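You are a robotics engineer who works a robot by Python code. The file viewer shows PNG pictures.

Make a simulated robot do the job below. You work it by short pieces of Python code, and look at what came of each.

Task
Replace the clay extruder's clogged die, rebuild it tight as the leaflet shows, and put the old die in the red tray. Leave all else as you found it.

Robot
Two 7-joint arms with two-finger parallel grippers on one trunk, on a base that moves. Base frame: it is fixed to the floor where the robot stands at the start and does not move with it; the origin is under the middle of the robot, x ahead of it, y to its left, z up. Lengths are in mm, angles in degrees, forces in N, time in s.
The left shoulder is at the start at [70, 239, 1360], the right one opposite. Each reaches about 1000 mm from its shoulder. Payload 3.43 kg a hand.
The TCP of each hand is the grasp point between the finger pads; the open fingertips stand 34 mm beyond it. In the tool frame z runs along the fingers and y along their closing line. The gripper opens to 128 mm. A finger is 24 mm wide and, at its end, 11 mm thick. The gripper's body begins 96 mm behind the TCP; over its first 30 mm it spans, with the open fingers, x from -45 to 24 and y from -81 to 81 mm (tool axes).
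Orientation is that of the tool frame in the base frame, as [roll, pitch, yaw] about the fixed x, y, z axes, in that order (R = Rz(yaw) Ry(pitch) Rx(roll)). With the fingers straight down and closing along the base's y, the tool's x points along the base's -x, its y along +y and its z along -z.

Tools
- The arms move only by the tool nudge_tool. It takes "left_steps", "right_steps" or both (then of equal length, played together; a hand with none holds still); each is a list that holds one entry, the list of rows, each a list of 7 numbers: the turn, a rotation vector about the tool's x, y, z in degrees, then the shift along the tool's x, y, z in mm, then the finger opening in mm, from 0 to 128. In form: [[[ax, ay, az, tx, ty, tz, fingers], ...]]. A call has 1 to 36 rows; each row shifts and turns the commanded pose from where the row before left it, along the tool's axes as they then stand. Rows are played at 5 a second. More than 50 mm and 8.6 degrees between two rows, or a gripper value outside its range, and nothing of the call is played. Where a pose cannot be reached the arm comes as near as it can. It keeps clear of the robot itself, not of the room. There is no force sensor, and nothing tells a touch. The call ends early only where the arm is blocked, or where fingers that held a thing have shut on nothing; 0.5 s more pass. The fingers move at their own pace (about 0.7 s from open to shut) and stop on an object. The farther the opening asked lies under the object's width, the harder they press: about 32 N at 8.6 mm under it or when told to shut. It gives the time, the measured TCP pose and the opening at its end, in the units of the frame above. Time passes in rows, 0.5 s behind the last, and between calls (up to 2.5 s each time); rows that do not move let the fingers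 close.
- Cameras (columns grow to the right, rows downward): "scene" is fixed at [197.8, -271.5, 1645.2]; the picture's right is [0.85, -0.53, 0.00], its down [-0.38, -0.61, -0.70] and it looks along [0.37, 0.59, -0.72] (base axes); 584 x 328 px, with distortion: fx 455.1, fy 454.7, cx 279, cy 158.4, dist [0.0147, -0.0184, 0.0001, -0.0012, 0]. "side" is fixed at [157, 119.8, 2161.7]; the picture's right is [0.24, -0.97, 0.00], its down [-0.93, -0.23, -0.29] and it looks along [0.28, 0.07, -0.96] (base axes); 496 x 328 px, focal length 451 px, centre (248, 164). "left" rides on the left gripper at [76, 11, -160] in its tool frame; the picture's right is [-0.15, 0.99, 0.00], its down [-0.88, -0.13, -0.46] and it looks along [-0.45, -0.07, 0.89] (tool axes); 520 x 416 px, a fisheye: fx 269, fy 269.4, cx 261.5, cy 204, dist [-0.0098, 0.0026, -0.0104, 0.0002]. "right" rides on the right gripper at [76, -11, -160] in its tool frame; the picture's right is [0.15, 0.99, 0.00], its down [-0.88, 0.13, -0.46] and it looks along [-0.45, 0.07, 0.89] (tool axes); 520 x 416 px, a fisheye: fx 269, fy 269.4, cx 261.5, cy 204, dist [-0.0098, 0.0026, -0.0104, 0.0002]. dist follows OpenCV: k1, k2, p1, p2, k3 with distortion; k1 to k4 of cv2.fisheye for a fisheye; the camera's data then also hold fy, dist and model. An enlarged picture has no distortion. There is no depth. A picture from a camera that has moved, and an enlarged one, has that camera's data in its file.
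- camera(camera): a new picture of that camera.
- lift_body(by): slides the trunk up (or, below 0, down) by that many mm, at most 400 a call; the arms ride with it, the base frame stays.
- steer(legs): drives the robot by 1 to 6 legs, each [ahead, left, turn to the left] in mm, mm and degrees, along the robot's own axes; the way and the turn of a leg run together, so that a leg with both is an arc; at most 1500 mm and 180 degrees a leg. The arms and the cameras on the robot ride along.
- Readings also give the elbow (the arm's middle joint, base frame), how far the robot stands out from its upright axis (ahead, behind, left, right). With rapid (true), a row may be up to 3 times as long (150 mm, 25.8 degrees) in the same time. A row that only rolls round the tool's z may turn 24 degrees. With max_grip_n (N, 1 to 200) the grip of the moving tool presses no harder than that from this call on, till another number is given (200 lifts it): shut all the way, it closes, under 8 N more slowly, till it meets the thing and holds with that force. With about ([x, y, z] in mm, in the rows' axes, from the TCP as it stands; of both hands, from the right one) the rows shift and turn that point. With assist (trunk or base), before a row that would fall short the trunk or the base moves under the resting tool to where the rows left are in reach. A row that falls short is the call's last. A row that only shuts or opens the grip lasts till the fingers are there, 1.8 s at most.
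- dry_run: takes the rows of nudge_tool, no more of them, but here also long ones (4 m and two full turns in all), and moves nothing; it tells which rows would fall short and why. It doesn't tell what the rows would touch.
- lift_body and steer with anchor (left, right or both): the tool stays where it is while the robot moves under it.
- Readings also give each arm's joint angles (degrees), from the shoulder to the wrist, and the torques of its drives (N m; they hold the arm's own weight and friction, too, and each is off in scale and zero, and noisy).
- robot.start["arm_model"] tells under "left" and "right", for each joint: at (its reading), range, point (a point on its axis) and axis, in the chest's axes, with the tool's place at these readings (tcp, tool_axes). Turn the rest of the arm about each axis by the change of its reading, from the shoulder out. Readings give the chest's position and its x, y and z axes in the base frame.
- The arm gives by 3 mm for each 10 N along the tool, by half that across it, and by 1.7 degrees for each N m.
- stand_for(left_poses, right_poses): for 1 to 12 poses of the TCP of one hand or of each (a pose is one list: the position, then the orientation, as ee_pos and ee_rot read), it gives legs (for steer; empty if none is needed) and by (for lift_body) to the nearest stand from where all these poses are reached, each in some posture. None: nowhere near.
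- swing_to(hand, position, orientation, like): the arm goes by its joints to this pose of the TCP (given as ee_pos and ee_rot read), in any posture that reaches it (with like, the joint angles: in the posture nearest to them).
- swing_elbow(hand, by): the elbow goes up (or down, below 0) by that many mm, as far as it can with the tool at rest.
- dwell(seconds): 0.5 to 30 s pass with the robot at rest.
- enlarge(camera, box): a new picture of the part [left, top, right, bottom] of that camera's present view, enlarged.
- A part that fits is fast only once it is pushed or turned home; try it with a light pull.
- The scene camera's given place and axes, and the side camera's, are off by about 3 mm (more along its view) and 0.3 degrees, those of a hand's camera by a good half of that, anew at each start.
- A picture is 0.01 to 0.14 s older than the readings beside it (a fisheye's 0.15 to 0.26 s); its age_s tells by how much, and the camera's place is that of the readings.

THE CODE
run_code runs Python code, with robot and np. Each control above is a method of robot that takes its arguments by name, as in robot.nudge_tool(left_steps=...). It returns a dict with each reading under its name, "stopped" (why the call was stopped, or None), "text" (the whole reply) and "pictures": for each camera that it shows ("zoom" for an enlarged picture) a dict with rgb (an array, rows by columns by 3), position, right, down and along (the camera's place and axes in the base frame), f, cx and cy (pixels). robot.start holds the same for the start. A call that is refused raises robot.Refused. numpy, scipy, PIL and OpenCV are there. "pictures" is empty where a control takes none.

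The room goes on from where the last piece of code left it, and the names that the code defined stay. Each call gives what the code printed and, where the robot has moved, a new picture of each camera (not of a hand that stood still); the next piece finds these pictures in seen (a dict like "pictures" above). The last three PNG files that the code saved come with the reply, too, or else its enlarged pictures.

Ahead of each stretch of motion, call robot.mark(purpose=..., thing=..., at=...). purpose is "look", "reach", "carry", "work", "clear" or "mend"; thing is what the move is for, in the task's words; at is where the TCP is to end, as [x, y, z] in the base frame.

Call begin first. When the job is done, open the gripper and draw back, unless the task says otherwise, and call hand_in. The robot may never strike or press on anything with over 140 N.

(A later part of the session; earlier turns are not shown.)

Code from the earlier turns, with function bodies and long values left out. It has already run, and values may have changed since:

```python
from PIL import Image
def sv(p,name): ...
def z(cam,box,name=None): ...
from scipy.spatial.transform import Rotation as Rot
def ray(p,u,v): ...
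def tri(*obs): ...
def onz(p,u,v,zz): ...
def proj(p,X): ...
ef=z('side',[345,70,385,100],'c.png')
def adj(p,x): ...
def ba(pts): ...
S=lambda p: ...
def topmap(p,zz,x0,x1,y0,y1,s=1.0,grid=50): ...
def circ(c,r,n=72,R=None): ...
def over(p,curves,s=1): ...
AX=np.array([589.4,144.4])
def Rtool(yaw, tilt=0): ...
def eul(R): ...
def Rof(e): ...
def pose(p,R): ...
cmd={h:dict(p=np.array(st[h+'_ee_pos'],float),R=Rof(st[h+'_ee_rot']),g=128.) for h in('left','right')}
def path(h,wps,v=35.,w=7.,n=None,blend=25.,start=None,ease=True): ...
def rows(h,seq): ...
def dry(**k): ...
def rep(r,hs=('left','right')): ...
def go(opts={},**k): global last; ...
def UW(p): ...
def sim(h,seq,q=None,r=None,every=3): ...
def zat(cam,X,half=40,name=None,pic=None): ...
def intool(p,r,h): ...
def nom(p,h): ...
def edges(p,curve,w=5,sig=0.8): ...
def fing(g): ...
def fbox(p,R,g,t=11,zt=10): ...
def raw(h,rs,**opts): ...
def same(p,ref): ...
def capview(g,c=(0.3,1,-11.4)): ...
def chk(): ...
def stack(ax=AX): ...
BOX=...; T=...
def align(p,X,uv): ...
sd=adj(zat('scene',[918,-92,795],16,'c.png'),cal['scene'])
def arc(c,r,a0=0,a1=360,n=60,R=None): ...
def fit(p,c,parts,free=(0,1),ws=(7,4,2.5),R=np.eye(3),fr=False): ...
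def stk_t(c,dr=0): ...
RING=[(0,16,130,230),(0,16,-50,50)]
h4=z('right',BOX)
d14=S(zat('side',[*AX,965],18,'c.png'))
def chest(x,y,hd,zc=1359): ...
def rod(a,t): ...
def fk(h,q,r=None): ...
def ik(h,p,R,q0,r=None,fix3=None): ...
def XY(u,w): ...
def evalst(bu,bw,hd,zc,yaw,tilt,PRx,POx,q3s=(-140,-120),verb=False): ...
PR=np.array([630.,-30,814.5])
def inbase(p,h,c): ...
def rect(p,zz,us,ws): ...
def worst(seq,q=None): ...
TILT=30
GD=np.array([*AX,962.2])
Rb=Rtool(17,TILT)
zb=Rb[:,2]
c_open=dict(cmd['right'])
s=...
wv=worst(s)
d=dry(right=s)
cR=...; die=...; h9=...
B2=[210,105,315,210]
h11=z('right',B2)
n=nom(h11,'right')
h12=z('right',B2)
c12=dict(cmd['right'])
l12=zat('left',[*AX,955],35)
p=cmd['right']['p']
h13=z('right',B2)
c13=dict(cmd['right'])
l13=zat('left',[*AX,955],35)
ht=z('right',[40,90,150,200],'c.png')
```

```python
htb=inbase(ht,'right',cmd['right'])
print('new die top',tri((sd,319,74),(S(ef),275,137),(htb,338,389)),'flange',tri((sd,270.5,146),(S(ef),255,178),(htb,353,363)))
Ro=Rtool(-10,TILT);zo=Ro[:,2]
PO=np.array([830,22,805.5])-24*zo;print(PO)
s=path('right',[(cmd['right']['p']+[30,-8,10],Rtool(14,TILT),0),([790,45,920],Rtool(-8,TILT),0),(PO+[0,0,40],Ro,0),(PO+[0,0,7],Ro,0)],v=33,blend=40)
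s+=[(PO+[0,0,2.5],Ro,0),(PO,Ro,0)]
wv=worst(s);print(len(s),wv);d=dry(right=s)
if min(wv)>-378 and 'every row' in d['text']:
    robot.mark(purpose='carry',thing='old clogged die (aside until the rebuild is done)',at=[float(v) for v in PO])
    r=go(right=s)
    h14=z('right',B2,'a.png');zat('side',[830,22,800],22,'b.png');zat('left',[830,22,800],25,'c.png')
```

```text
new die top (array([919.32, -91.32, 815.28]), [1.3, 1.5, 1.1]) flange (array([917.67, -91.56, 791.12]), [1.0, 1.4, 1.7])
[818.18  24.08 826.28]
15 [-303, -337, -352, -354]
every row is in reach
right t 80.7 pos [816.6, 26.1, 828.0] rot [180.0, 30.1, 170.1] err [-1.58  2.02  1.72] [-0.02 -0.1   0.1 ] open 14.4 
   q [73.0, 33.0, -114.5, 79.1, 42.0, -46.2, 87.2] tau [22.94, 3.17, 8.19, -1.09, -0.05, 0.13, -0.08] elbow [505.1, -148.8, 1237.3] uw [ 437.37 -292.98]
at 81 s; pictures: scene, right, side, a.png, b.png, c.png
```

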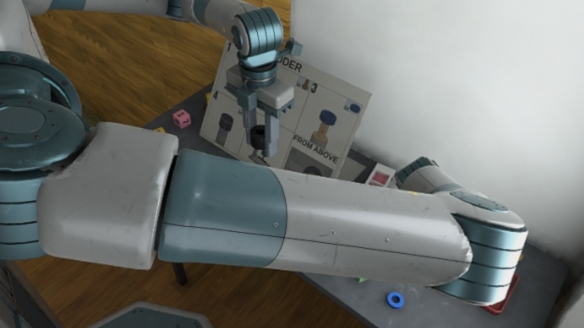

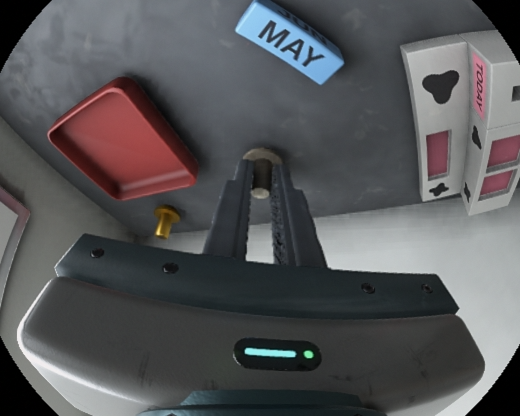

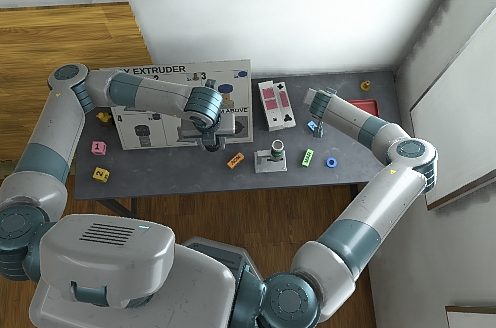

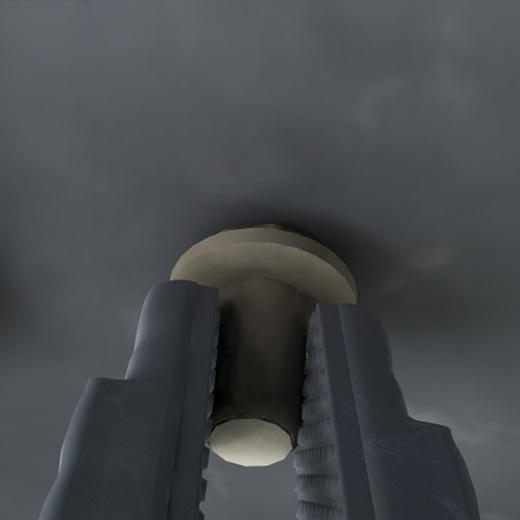

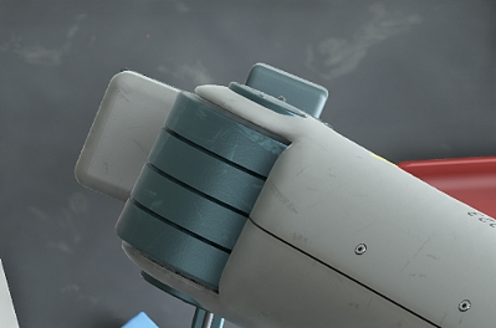

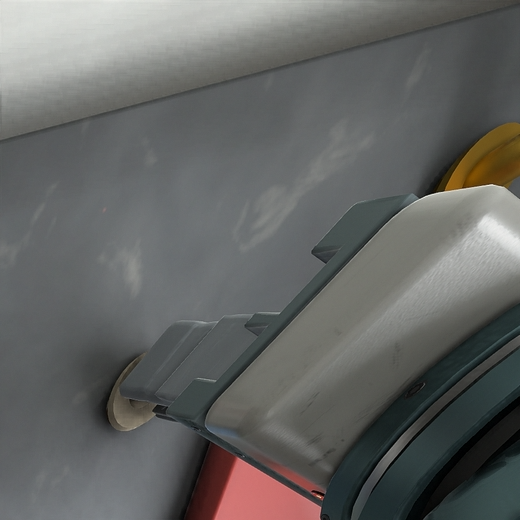

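```python
robot.mark(purpose='clear',thing='old clogged die',at=[float(v) for v in PO+[0,0,40]])
r=raw('right',[[0,0,0,0,0,0,34]]);cO=dict(cmd['right'])
h15=z('right',B2)
Rp=Rtool(-18,TILT);zp=Rp[:,2]
ND=np.array([919,-92.5,805.5]);PN=ND-24*zp
s=path('right',[(PO+[-3,0,38],Ro,38),(PO+[30,-55,50],Rtool(-14,TILT),40),(PN-34*zp,Rp,40)],v=26,blend=18)
wv=worst(s);print(len(s),wv);d=dry(right=s+[(PN,Rp,30)])
if min(wv)>-378 and 'every row' in d['text']:
    robot.mark(purpose='reach',thing='new star die',at=[float(v) for v in PN])
    r=go(right=s)
    h16=z('right',B2);n=nom(h16,'right')
    nd=[circ(ND-[0,0,17.5],16),circ(ND-[0,0,20.7],16),circ(ND+[0,0,8.7],6.7)]
    Image.fromarray(over(n,[T(c) for c in nd]+fing(40),2)).save('a.png')
    Image.fromarray(np.hstack([h14['rgb'],h15['rgb']])).save('b.png')
```

```text
right t 81.4 pos [817.3, 26.8, 826.2] rot [179.9, 30.1, 170.1] err [-0.88  2.72 -0.08] [ 0.07 -0.11  0.15] open 33.6 
   q [72.8, 33.1, -114.5, 79.0, 41.9, -46.1, 87.2] tau [25.93, 5.06, 8.92, -1.79, -0.19, 0.08, 0.05] elbow [504.6, -147.6, 1233.6] uw [ 437.26 -291.69]
9 [-281, -303, -314, -315]
every row is in reach
right t 83.7 pos [891.6, -82.7, 857.2] rot [179.9, 29.9, 162.1] err [0.18 0.84 1.47] [0.11 0.07 0.15] open 39.7 
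   q [75.6, 33.0, -114.3, 60.0, 61.2, -39.4, 69.5] tau [27.76, 2.8, 8.24, -3.21, -0.36, 0.18, 0.09] elbow [509.0, -148.8, 1251.0] uw [ 441.09 -294.15]
at 84 s; pictures: scene, right, side, a.png, b.png
```

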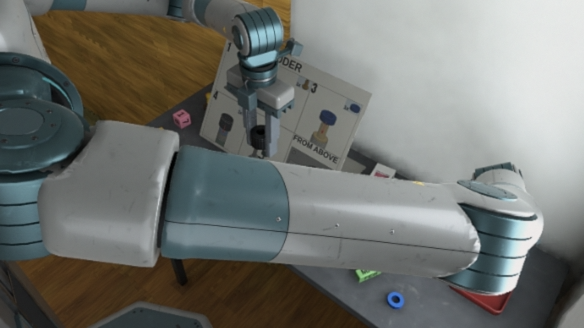

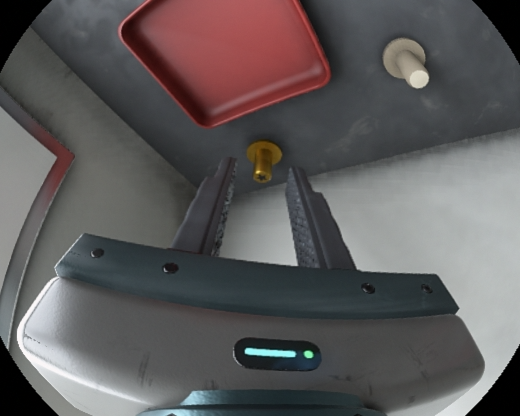

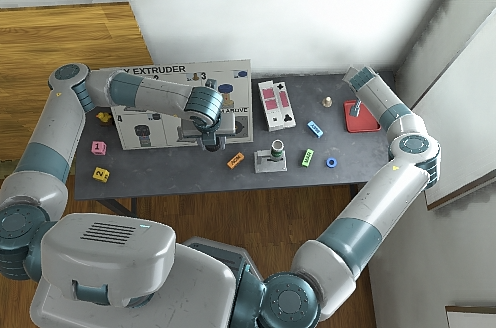

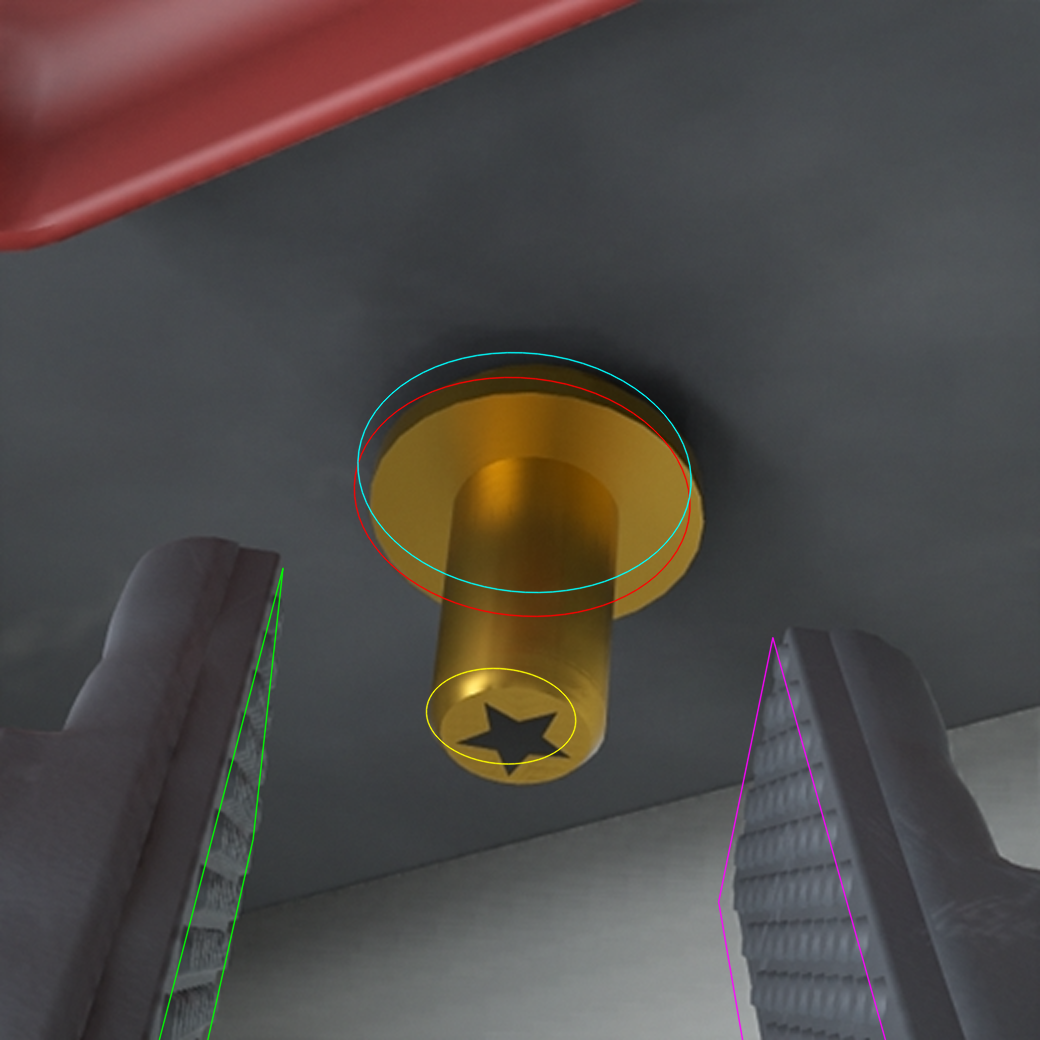

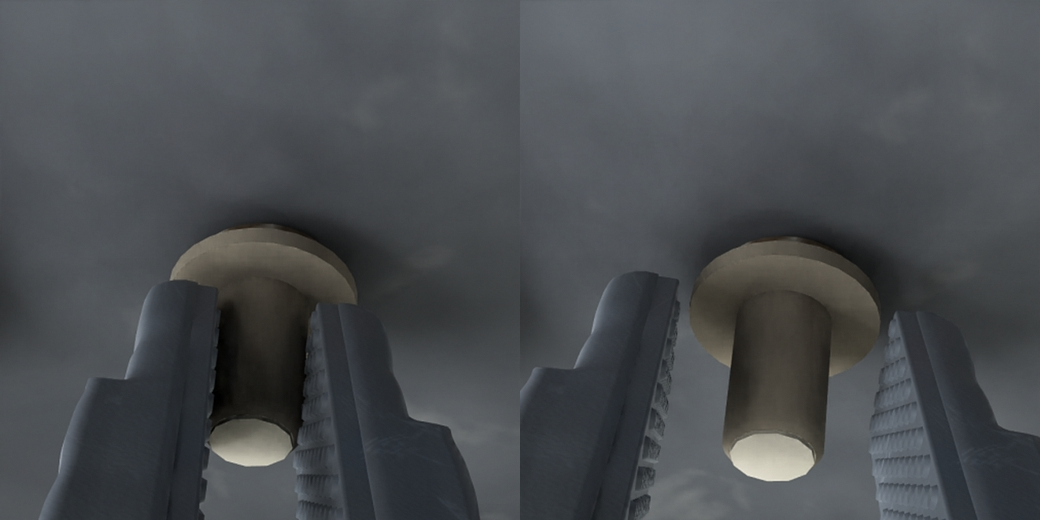

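```python
PN2=PN+[0,0,2.2]+Rp@[0,1.1,0]
s=path('right',[(PN2,Rp,28)],v=20)
r=go(right=s)
h17=z('right',B2);n=nom(h17,'right')
Rt=Rb.T@Rot.from_euler('z',197,degrees=True).as_matrix()   # world-like axes in the tilted tool frame: x towards the camera, z up
FL=[(0,16,-62,62),(-3.1,16,-62,62)]
f_old,e,dr=fit(nom(h13,'right'),T([*AX,944.2],c12)+[0,-.7,0],FL,R=Rt,ws=(5,3,2),fr=False);print(f_old,e,dr)
f_new,e,dr=fit(n,f_old,[(0,16,-120,120)],R=Rt,ws=(7,4,2));print(f_new,e,dr)
def diec(c):return [circ(c,16,R=Rt),circ(c-3.1*Rt[:,2],16,R=Rt),circ(c+26.2*Rt[:,2],6.7,R=Rt)]
Image.fromarray(np.hstack([over(nom(h13,'right'),diec(f_old),2)[350:1000,250:800],over(n,diec(f_old),2)[350:1000,250:800]])).save('a.png')
```

```text
right t 85.8 pos [907.6, -86.1, 830.3] rot [179.9, 30.0, 162.1] err [-0.33  1.65  1.82] [ 0.08 -0.03  0.15] open 27.1 
   q [71.9, 29.0, -112.7, 49.7, 65.6, -36.1, 62.7] tau [28.25, 5.59, 7.59, -3.49, -0.29, 0.22, 0.18] elbow [516.8, -120.7, 1225.0] uw [ 456.94 -269.67]
[ 8.54  0.02 39.28] 0.059 0.0
[ 9.37  0.95 38.8 ] 0.105 0.0
at 86 s; pictures: scene, right, side, a.png
```

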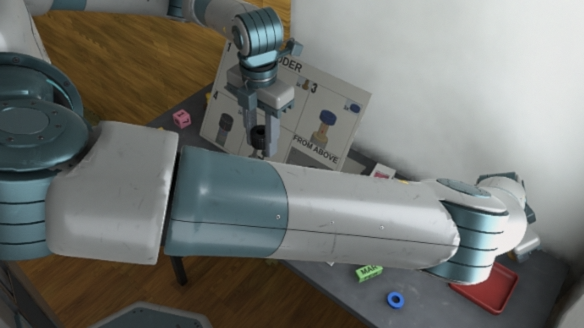

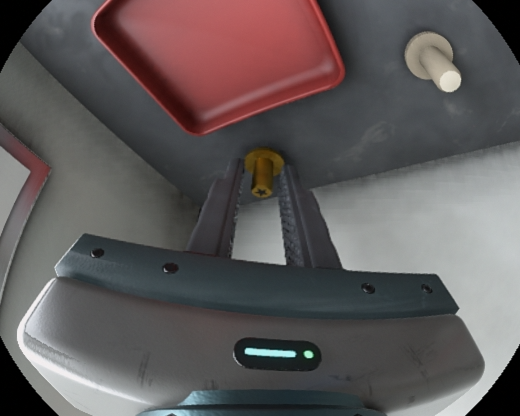

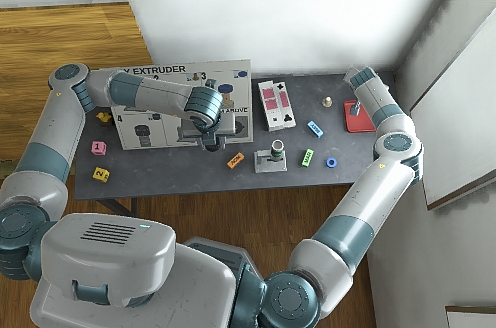

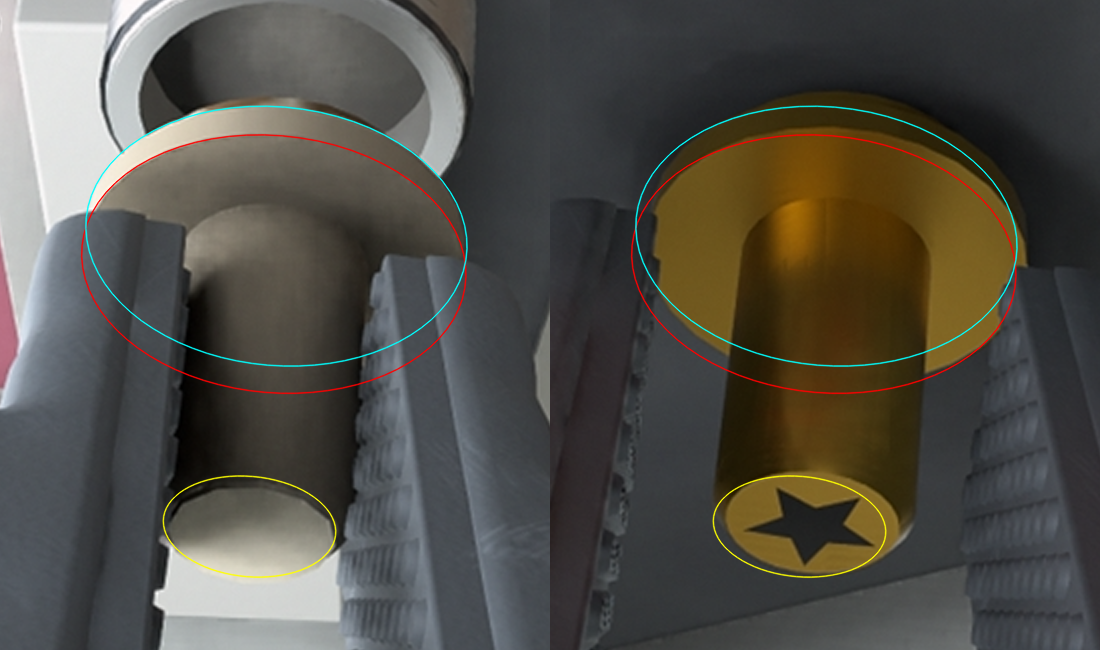

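```python
p=cmd['right']['p']+Rp@[0,0.8,0]+[0,0,-0.5]
r=go(right=[(p,Rp,23),(p,Rp,0)])
robot.mark(purpose='carry',thing='new star die (into the barrel)',at=[float(v) for v in c12['p']])
s=path('right',[(p+[-6,2,45],Rp,0),([790,30,945],Rtool(-5,TILT),0),(c13['p']+[28,-10,14],Rtool(15,TILT),0),(c13['p']+[0,0,-2],Rb,0)],v=32,blend=35)
wv=worst(s);print(len(s),wv);d=dry(right=s)
if min(wv)>-378 and 'every row' in d['text'] and r['right_opening']>12:
    r=go(right=s)
    h18=z('right',B2);l18=zat('left',[*AX,955],35)
    Image.fromarray(np.hstack([h13['rgb'],h18['rgb']])).save('a.png');Image.fromarray(np.hstack([l13['rgb'],l18['rgb']])).save('b.png')
```

```text
right t 86.9 pos [906.5, -85.8, 828.7] rot [179.8, 29.8, 162.2] err [-1.67  1.18  0.72] [0.23 0.14 0.3 ] open 14.6 
   q [71.8, 28.9, -112.6, 49.6, 65.8, -36.2, 62.5] tau [28.0, 5.39, 7.89, -3.48, -0.2, 0.28, 0.12] elbow [513.5, -120.0, 1223.5] uw [ 454.   -268.02]
17 [-313, -345, -358, -360]
every row is in reach
right t 91.4 pos [578.1, 140.8, 996.7] rot [179.9, 30.1, -163.4] err [-0.15  0.96  0.22] [ 0.11 -0.07 -0.35] open 14.6 
   q [85.8, 42.8, -117.3, 137.5, 32.8, -71.3, 92.8] tau [18.8, 2.06, 8.55, 0.91, -0.38, 0.08, -0.02] elbow [481.6, -207.6, 1315.2] uw [ 397.37 -342.05]
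at 91 s; pictures: scene, right, side, a.png, b.png
```

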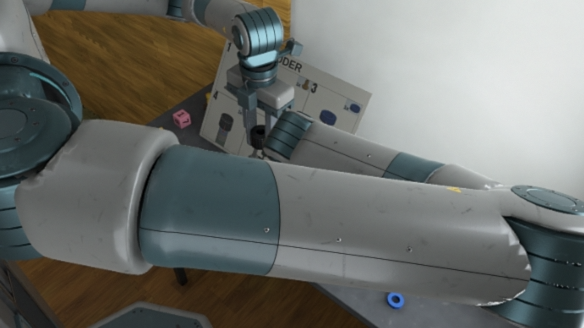

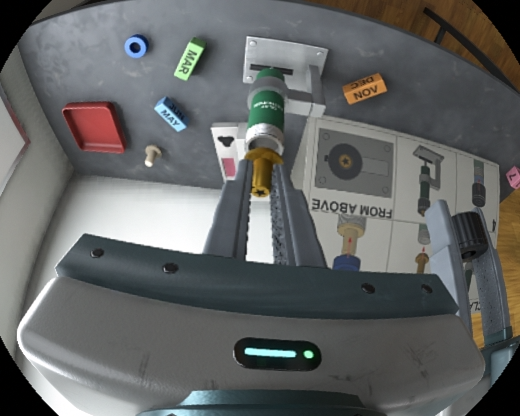

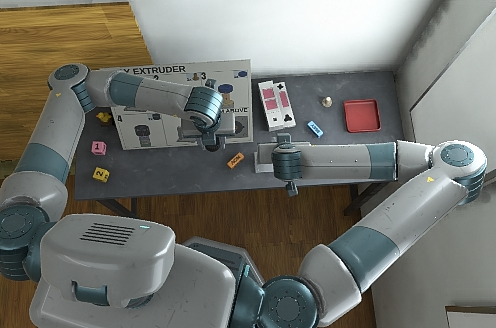

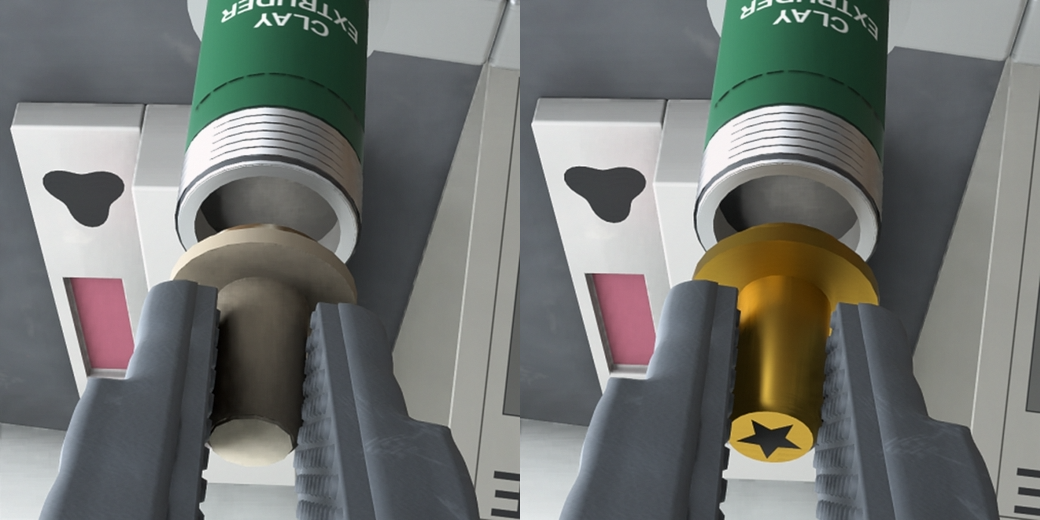

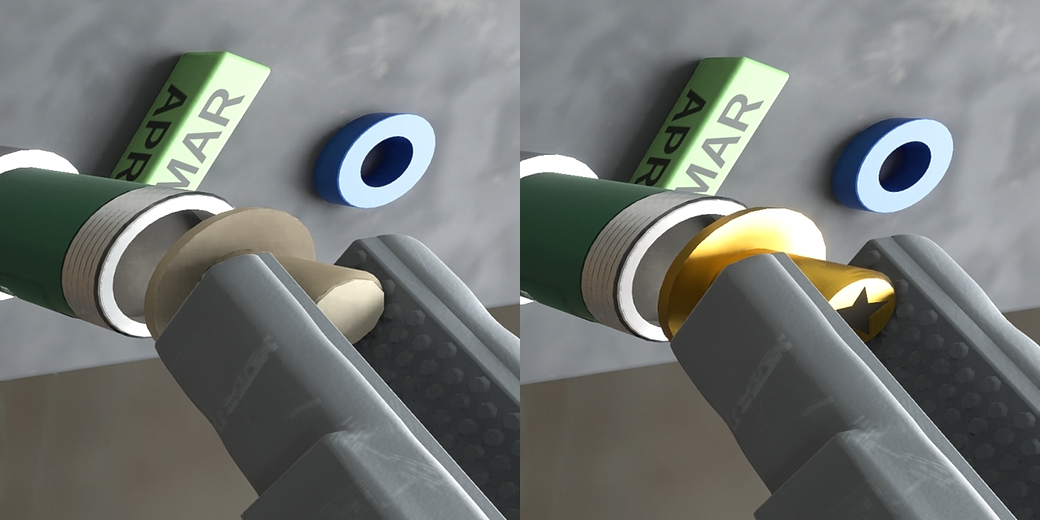

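```python
def Rcam(p,X):
    d=p['position']-np.array(X);return Rot.from_euler('z',np.arctan2(d[1],d[0])).as_matrix()
B0=np.array([*AX,941.])
BAR=[(-13.3,17,-60,60),(0,12.7,-70,70)]
def rel(ph,pl,c,guess,partsH,partsL,bar=BAR,show=None,curves=None,l0=(4,-3,0)):
    obs=[];ims=[]
    for p,parts,o in((inbase(ph,'right',c),partsH,(0,0,0)),(pl,partsL,l0)):
        Rc=Rcam(p,B0);b,e,dr=fit(p,B0+o,bar,R=Rc,ws=(5,3,2))
        q=align(p,B0,proj(p,b)[0])
        f,e2,dr2=fit(q,guess,parts,R=Rc,ws=(5,3,2));print('barrel',b-B0,e,'part',f-B0,e2)
        obs.append((q,*proj(q,f)[0]))
        im=over(q,[arc(B0+[0,0,dz],r,a0,a1,R=Rc) for dz,r,a0,a1 in bar]+[arc(f+[0,0,dz],r,a0,a1,R=Rc) for dz,r,a0,a1 in parts],2)
        u,v=(proj(q,(B0+f)/2)[0]*2).astype(int);u=np.clip(u,350,690);v=np.clip(v,350,690);ims.append(im[v-350:v+350,u-350:u+350])
    X,e=tri(*obs);print('offset',X-B0,e)
    if show:Image.fromarray(np.hstack(ims)).save(show)
    return X-B0
print(onz(l18,172,269,941)-B0,onz(l13,172,264,941)-B0)
o1=rel(h18,l18,cmd['right'],B0+[0,0,17.2],FL,[(0,16,-170,-50),(-3.1,16,-60,0)],show='a.png',l0=onz(l18,172,269,941)-B0)
o0=rel(h13,l13,c13,B0+[0,0,19.2],FL,[(0,16,-170,-50),(-3.1,16,-60,0)],show='b.png',l0=onz(l13,172,264,941)-B0)
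```

```text
[ 2.66 -0.25  0.  ] [ 3.43 -0.    0.  ]
barrel [ 0.27 -1.05  0.  ] 0.302 part [-0.17  0.04 17.2 ] 0.092
barrel [ 1.95 -0.12  0.  ] 0.221 part [ 0.14  0.48 17.2 ] 0.054
offset [ 0.13  0.18 16.89] [0.0, 0.0]
barrel [-0.91  1.36  0.  ] 0.19 part [ 0.39 -1.02 19.2 ] 0.252
barrel [ 2.65 -0.23  0.  ] 0.249 part [-0.52  0.43 19.2 ] 0.048
offset [-0.1  -0.59 18.88] [0.7, 0.7]
at 91 s; pictures: a.png, b.png
```

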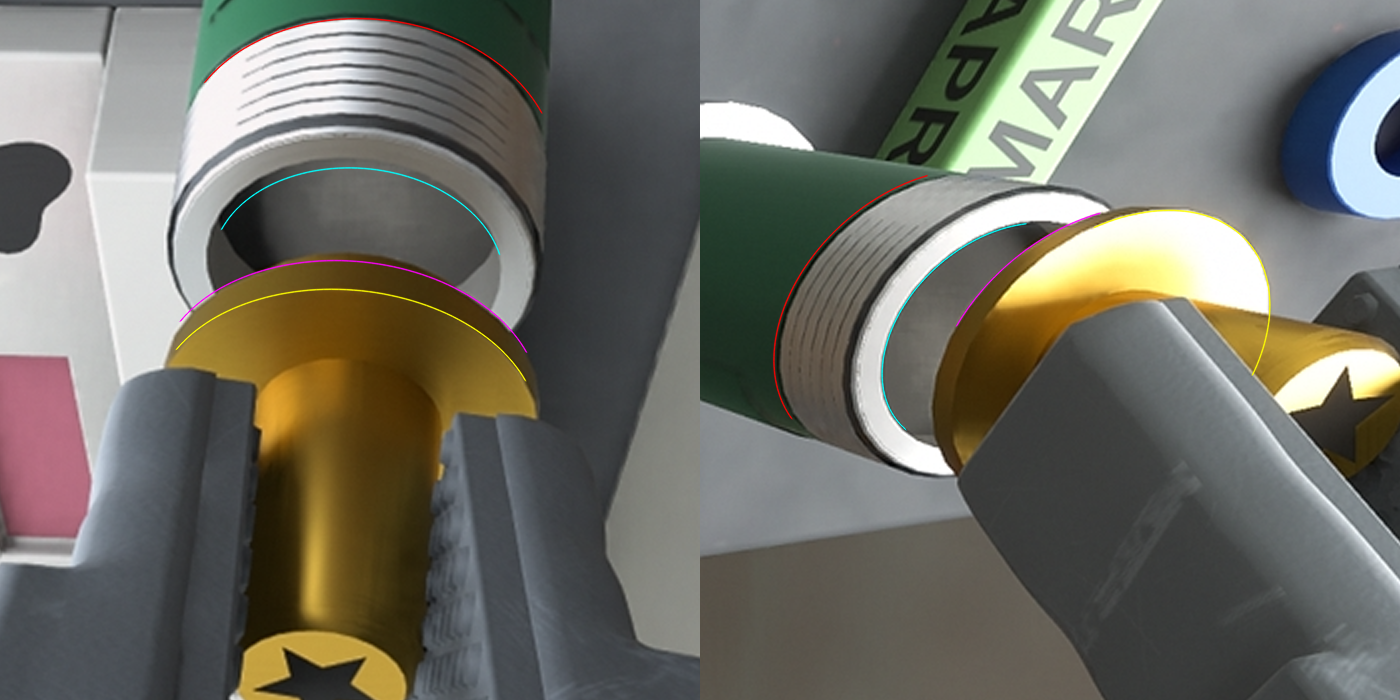

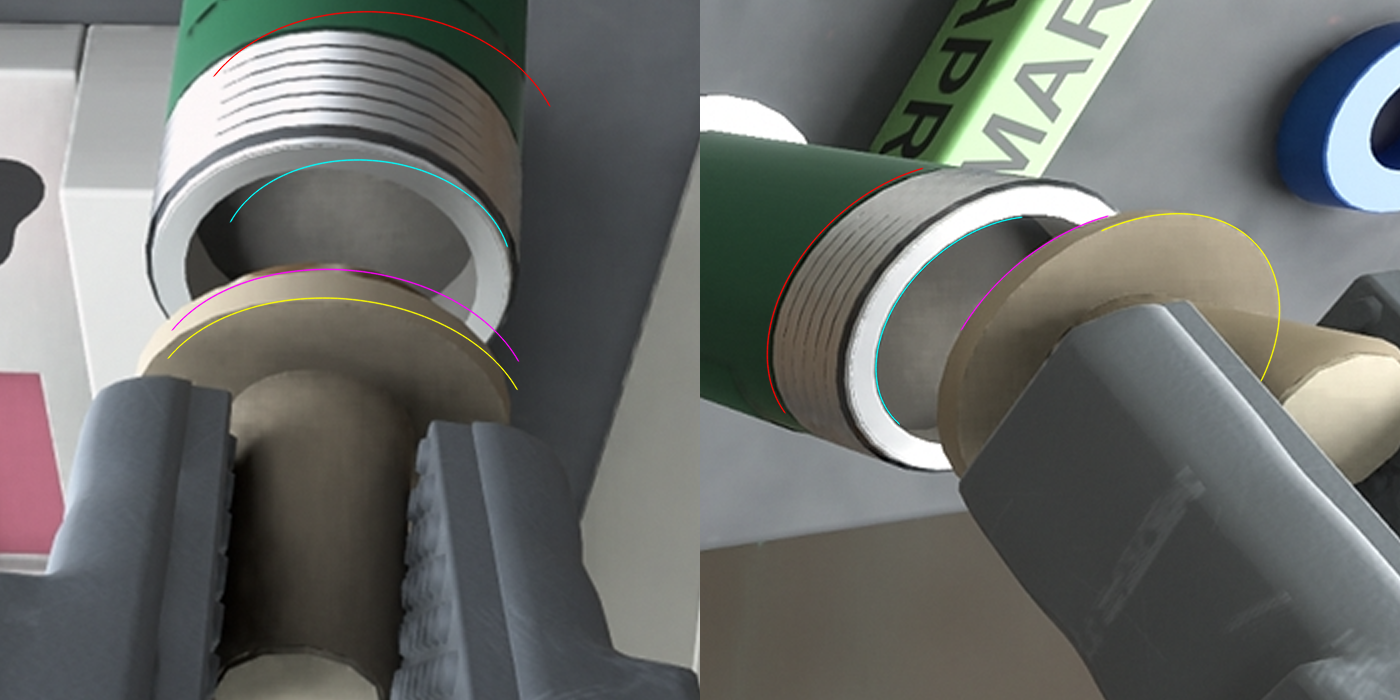

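```python
p=cmd['right']['p']+[-0.1,-0.2,0]
r=go(right=[(p-[0,0,dz],Rb,0) for dz in(4,8,11,13.5,15.3)])
h19=z('right',B2);l19=zat('left',[*AX,955],35)
Image.fromarray(np.hstack([h12['rgb'],h19['rgb']])).save('a.png');Image.fromarray(np.hstack([l12['rgb'],l19['rgb']])).save('b.png')
```

```text
right t 92.6 pos [576.3, 140.9, 982.8] rot [180.0, 30.2, -162.8] err [-1.85  1.26  1.62] [ 0.06 -0.19  0.2 ] open 14.6 
   q [83.9, 42.8, -117.8, 136.4, 30.7, -70.6, 92.4] tau [16.68, 2.96, 7.85, -0.01, -0.06, -0.01, 0.03] elbow [482.4, -212.2, 1307.9] uw [ 396.76 -346.68]
at 93 s; pictures: scene, right, side, a.png, b.png
```

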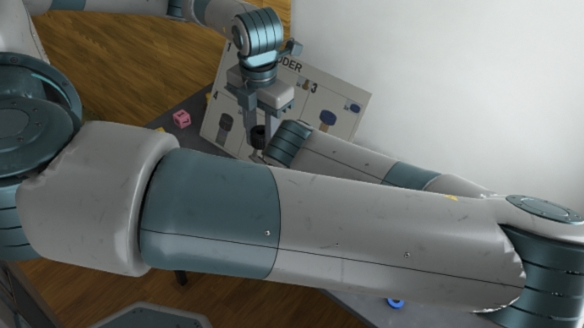

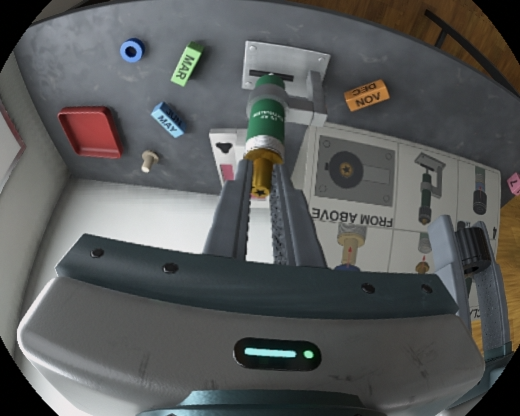

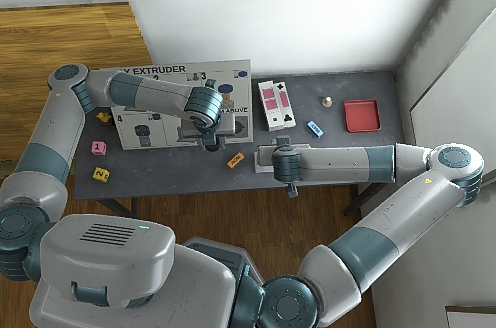

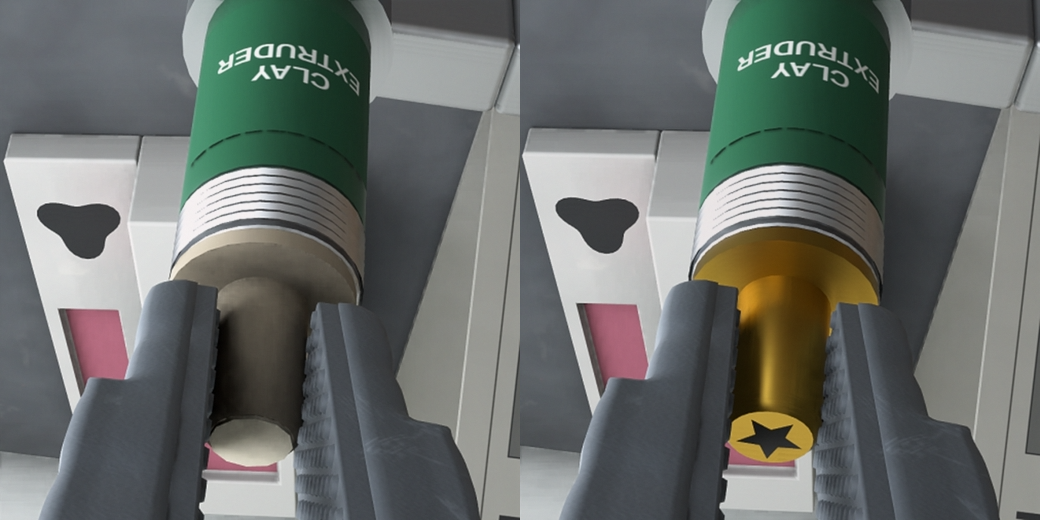

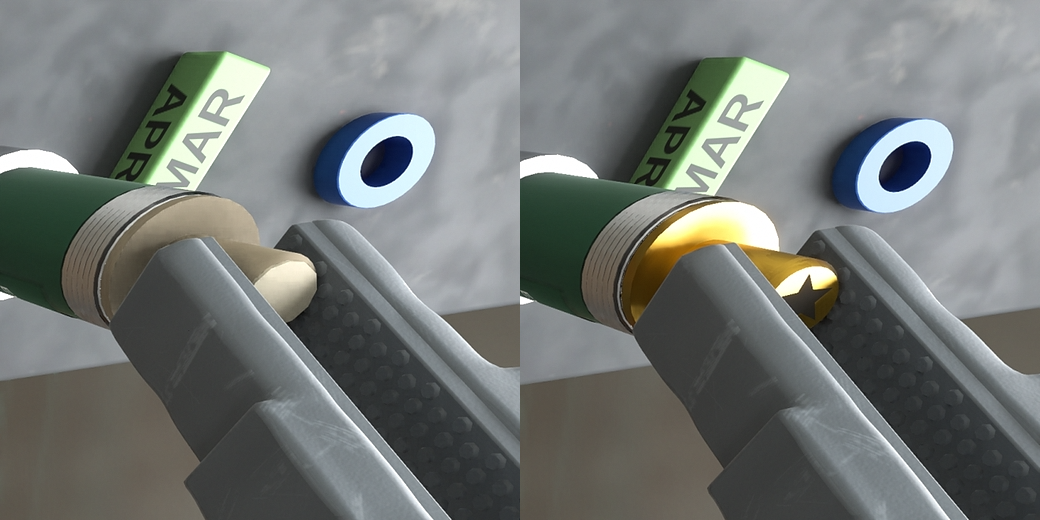

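```python
robot.mark(purpose='clear',thing='new star die',at=[float(v) for v in cmd['right']['p']+[0,0,36]])
p=cmd['right']['p']+[0,0,1.2]
r=go(right=[(p,Rb,36)])
s=path('right',[(p+[0,0,34],Rb,38),([612,125,1028],Rtool(15,19),40),([672,50,990],Rtool(15,4),44),(cR['p']+[3,1,45],Rtool(17),46),(cR['p']+[0,0,0.5],Rtool(17),44)],blend=35)
wv=worst(s);print(len(s),wv);d=dry(right=s)
if min(wv)>-378 and 'every row' in d['text']:
    robot.mark(purpose='reach',thing='blue spacer ring',at=[float(v) for v in cR['p']])
    r=go(right=s)
    h20=z('right',BOX);c,e,dr=fit(nom(h20,'right'),[0.1,0.3,26.3],RING,ws=(7,4,2),fr=True);print(c,e,dr)
    Image.fromarray(np.hstack([h9['rgb'],over(nom(h20,'right'),[circ(c,16+dr)])])).save('a.png');l20=zat('left',[*AX,955],35,'b.png')
```

```text
right t 93.4 pos [576.6, 140.7, 982.5] rot [-179.9, 29.8, -162.7] err [-1.55  1.06  0.12] [-0.14  0.17  0.25] open 35.6 
   q [84.1, 42.6, -117.8, 136.3, 31.3, -70.8, 92.2] tau [19.2, 2.58, 8.6, 0.93, -0.25, 0.04, -0.04] elbow [483.0, -210.4, 1305.1] uw [ 397.87 -345.14]
14 [-340, -359, -367, -367]
every row is in reach
right t 96.9 pos [630.3, -30.5, 815.8] rot [179.8, 0.0, -163.0] err [ 0.3 -0.5 -0.7] [ 0.19  0.06 -0.  ] open 44.5 
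   q [79.5, 44.9, -124.5, 94.7, 76.0, -49.3, 40.3] tau [20.95, 3.8, 8.61, -0.92, 0.05, 0.1, 0.14] elbow [462.5, -223.0, 1280.3] uw [ 374.55 -351.03]
[ 1.48 -0.83 26.3 ] 0.042 -0.03
at 97 s; pictures: scene, right, side, a.png, b.png
```

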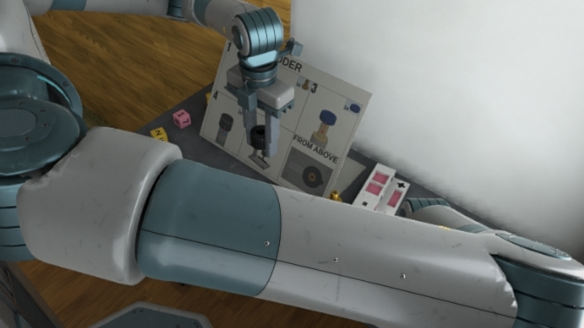

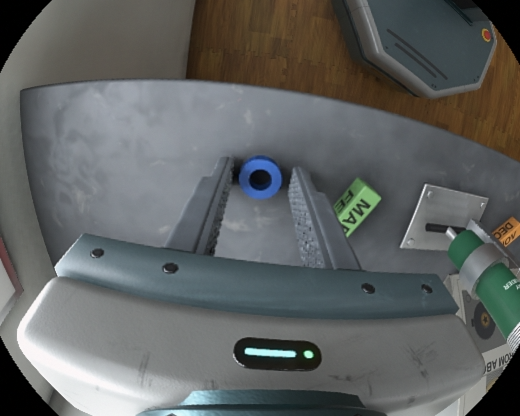

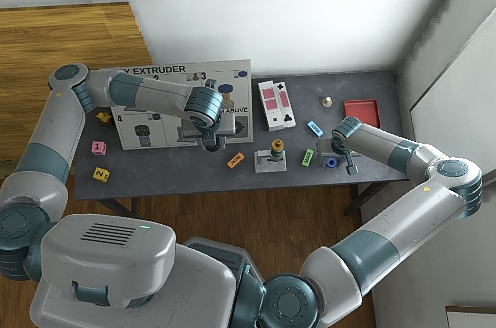

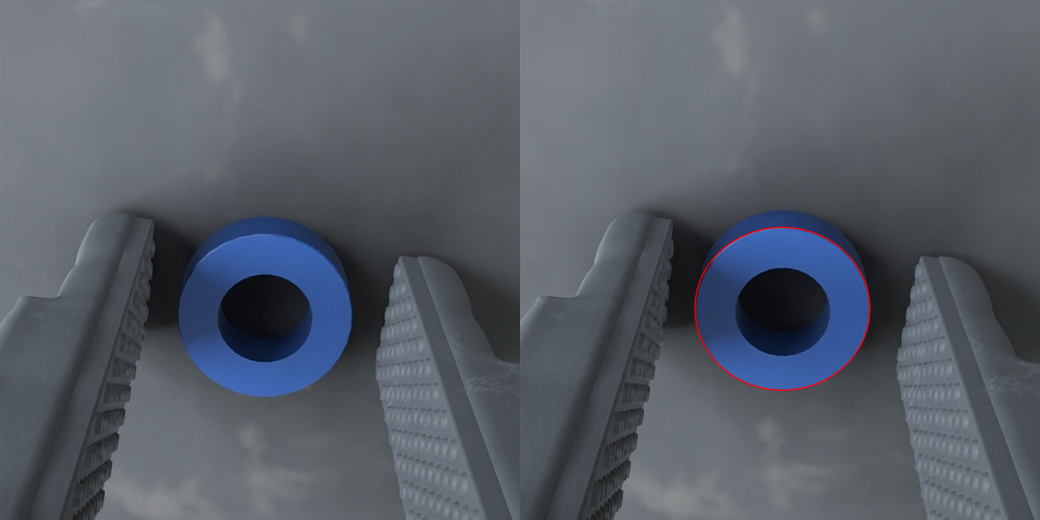

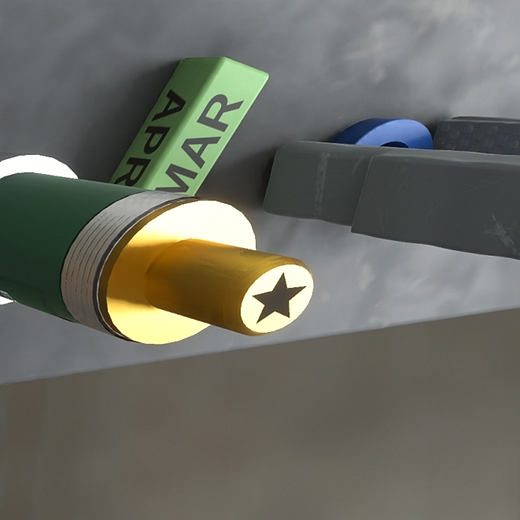

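```python
r=raw('right',[[0,0,0,1.0,-1.0,0.4,38],[0,0,0,0,0,0,0]],max_grip_n=20)
robot.mark(purpose='carry',thing='blue spacer ring (onto the new die)',at=[589.8,143.8,980])
R17=Rtool(17);p=cmd['right']['p']
s=path('right',[(p+[3,1,45],R17,0),([672,50,995],R17,0),([610,123,1026],R17,0),([589.8,143.8,1011.5],R17,0)],v=30,blend=35)
wv=worst(s);print(len(s),wv);d=dry(right=s)
if min(wv)>-378 and 'every row' in d['text'] and r['right_opening']>28:
    r=go(right=s)
    h21=z('right',BOX);l21=zat('left',[*AX,965],35);d21=S(zat('side',[*AX,965],18))
    Image.fromarray(np.hstack([h4['rgb'],h21['rgb']])).save('a.png');sv(l21,'b.png');Image.fromarray(np.hstack([d14['rgb'],d21['rgb']])).save('c.png')
```

```text
right t 98.2 pos [628.2, -31.2, 815.9] rot [-179.9, 0.2, -162.9] err [-1.14  0.05 -0.2 ] [-0.04 -0.22  0.1 ] open 31.2 
   q [79.5, 45.1, -124.6, 95.1, 75.2, -49.2, 40.9] tau [21.16, 4.65, 8.3, -0.6, 0.12, 0.03, 0.03] elbow [462.4, -224.4, 1281.1] uw [ 374.03 -352.34]
14 [-341, -360, -368, -367]
every row is in reach
right t 101.4 pos [591.0, 144.9, 1012.1] rot [179.8, 0.1, -163.0] err [1.2 1.1 0.6] [ 0.22 -0.04  0.  ] open 31.2 
   q [97.5, 34.2, -117.9, 118.2, 84.0, -66.1, 66.8] tau [22.01, 0.44, 9.06, -1.64, 0.12, 0.05, -0.01] elbow [520.9, -157.8, 1387.2] uw [ 449.76 -306.29]
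at 101 s; pictures: scene, right, side, a.png, b.png, c.png
```

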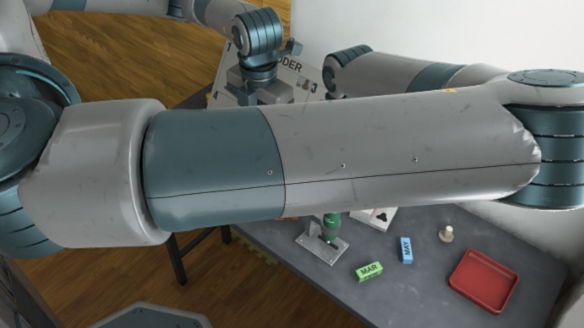

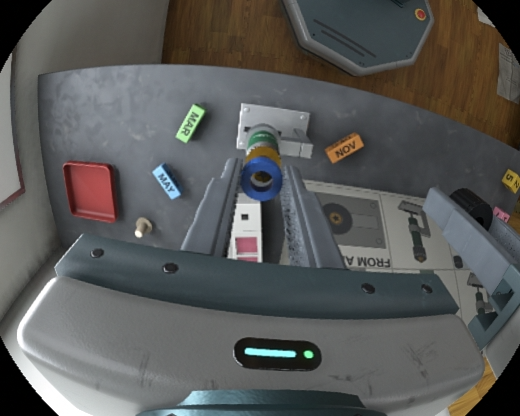

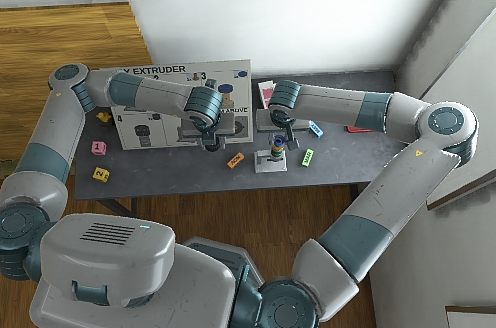

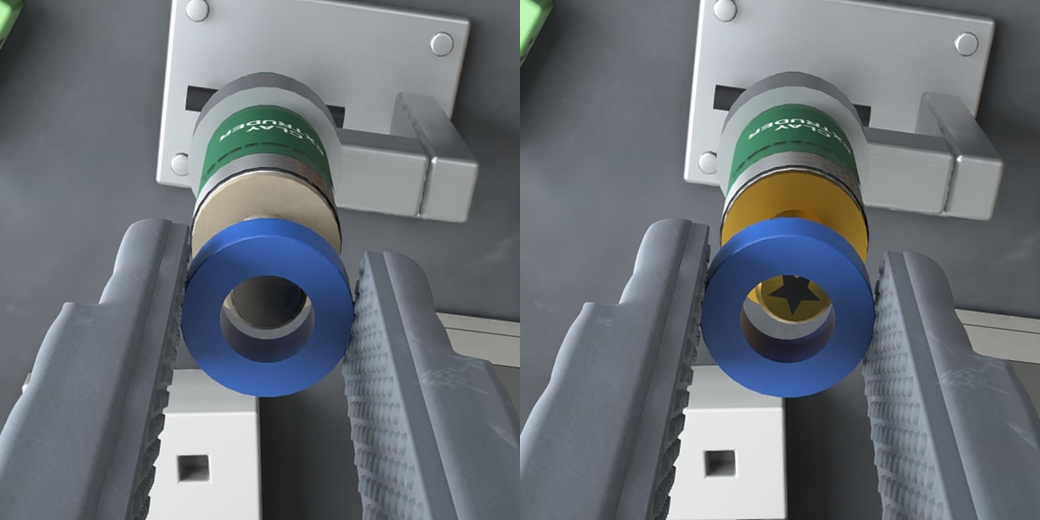

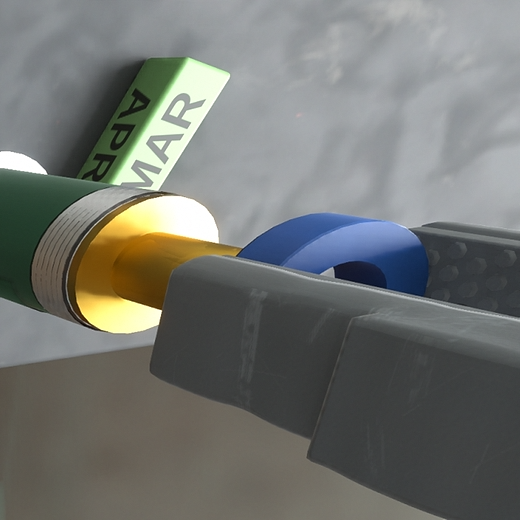

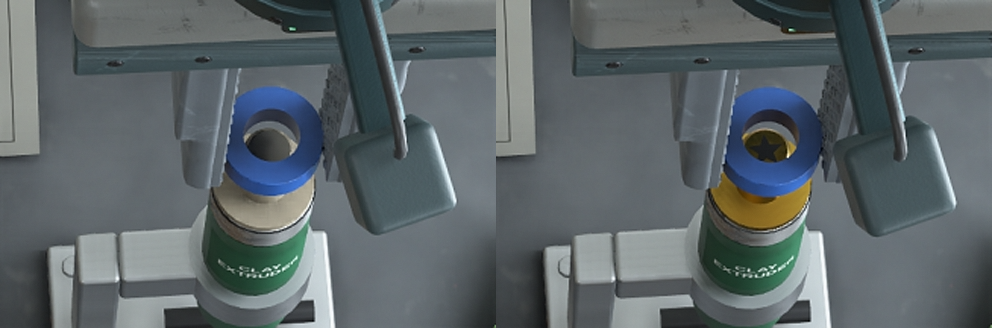

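```python
def ringrel(ph,pl,pd,zr,show='a.png'):
    obs=[];ims=[];F0=np.array([*AX,944.1])
    hb=inbase(ph,'right',cmd['right']);g=cmd['right']['p']+cmd['right']['R']@[0.15,0.3,26.3]
    for p,fp,rp,fuv,ruv in zr:
        p={'h':hb,'l':pl,'d':pd}[p];Rc=Rcam(p,F0)
        b,e,_=fit(p,onz(p,*fuv,944.1),fp,R=Rc,ws=(5,3,2));q=align(p,F0,proj(p,b)[0])
        f,e2,_=fit(q,onz(q,*ruv,g[2]),rp,R=Rc,ws=(5,3,2));print(b-F0,e,f-F0,e2)
        obs.append((q,*proj(q,f)[0]))
        im=over(q,[arc(F0+[0,0,dz],r,a0,a1,R=Rc) for dz,r,a0,a1 in fp]+[arc(f+[0,0,dz],r,a0,a1,R=Rc) for dz,r,a0,a1 in rp]+[circ(F0+[0,0,26.2],6.7)],2)
        u,v=(proj(q,(F0+f)/2)[0]*2).astype(int);u=np.clip(u,390,590);v=np.clip(v,320,im.shape[0]-320);ims.append(im[v-320:v+320,u-390:u+390])
    X,e=tri(*obs);print('offset',X-F0,'tool',cmd['right']['R'].T@(X-F0),e)
    Image.fromarray(np.hstack([ims[0][:,150:-150],ims[1],ims[2][:,200:-200]])).save(show);return X-F0
o=ringrel(h21,l21,d21,[('h',[(0,16,-85,85)],[(0,16,130,230),(10,16,-50,50),(0,8.45,-60,60)],(275,241),(268,315)),
 ('l',[(0,16,-180,100)],[(0,16,-180,-50),(-10,16,-80,-35)],(154,262),(352,274)),
 ('d',[(0,16,-85,85)],[(0,16,100,260),(-10,16,-60,60)],(263,181),(277,133))])
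```

```text
[-1.42  0.9   0.  ] 0.139 [ 1.31 -1.12 41.1 ] 0.102
[ 1.9  -0.57  0.  ] 0.032 [ 6.84 -6.94 41.1 ] 0.181
[-0.48 -0.11 -0.  ] 0.166 [-0.17 -0.45 41.1 ] 0.058
offset [ 2.49 -1.76 42.85] tool [ -1.86  -2.41 -42.85] [1.8, 5.1, 3.3]
at 101 s; pictures: a.png
```

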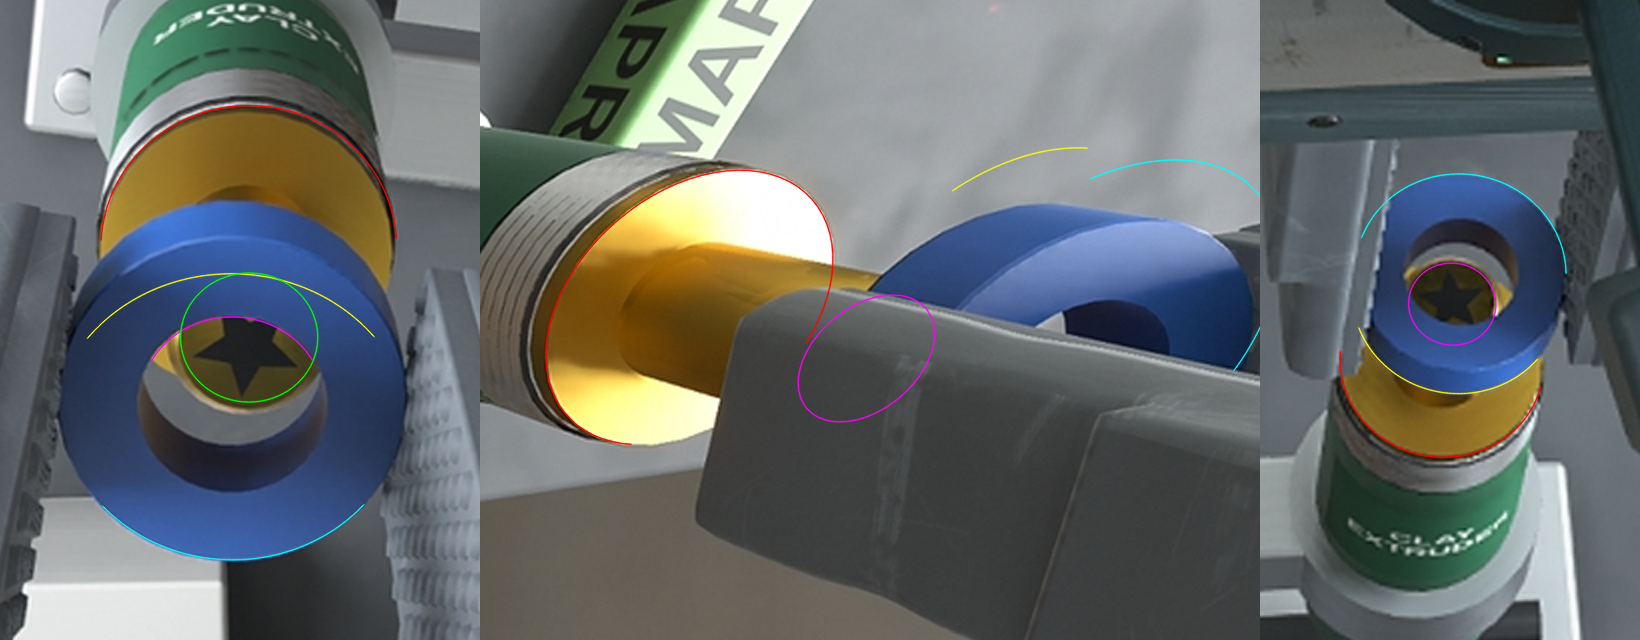

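```python
ql_=align(l21,[*AX,944.1],(154,262));uv=proj(ql_,[589.7,143.4,985.2])[0];print(uv)
o=ringrel(h21,l21,d21,[('h',[(0,16,-85,85)],[(0,16,130,230),(-10,16,-50,50),(0,8.45,-60,60)],(275,244),(268,315)),
 ('l',[(0,16,-180,100)],[(0,16,-180,-50),(-10,16,-80,-35)],(154,262),tuple(uv)),
 ('d',[(0,16,-85,85)],[(0,16,100,260),(-10,16,-60,60)],(263,178),(277,133))])
```

```text
[310.87 301.22]
[-1.7   0.71  0.  ] 0.211 [ 1.52 -1.   41.1 ] 0.095
[ 1.9  -0.57  0.  ] 0.032 [ 1.52 -1.42 41.1 ] 0.242
[-0.4  -0.02 -0.  ] 0.179 [-0.24 -0.53 41.1 ] 0.06
offset [ 0.96 -0.9  41.15] tool [ -0.65  -1.14 -41.15] [0.5, 0.6, 1.2]
at 101 s; pictures: a.png
```

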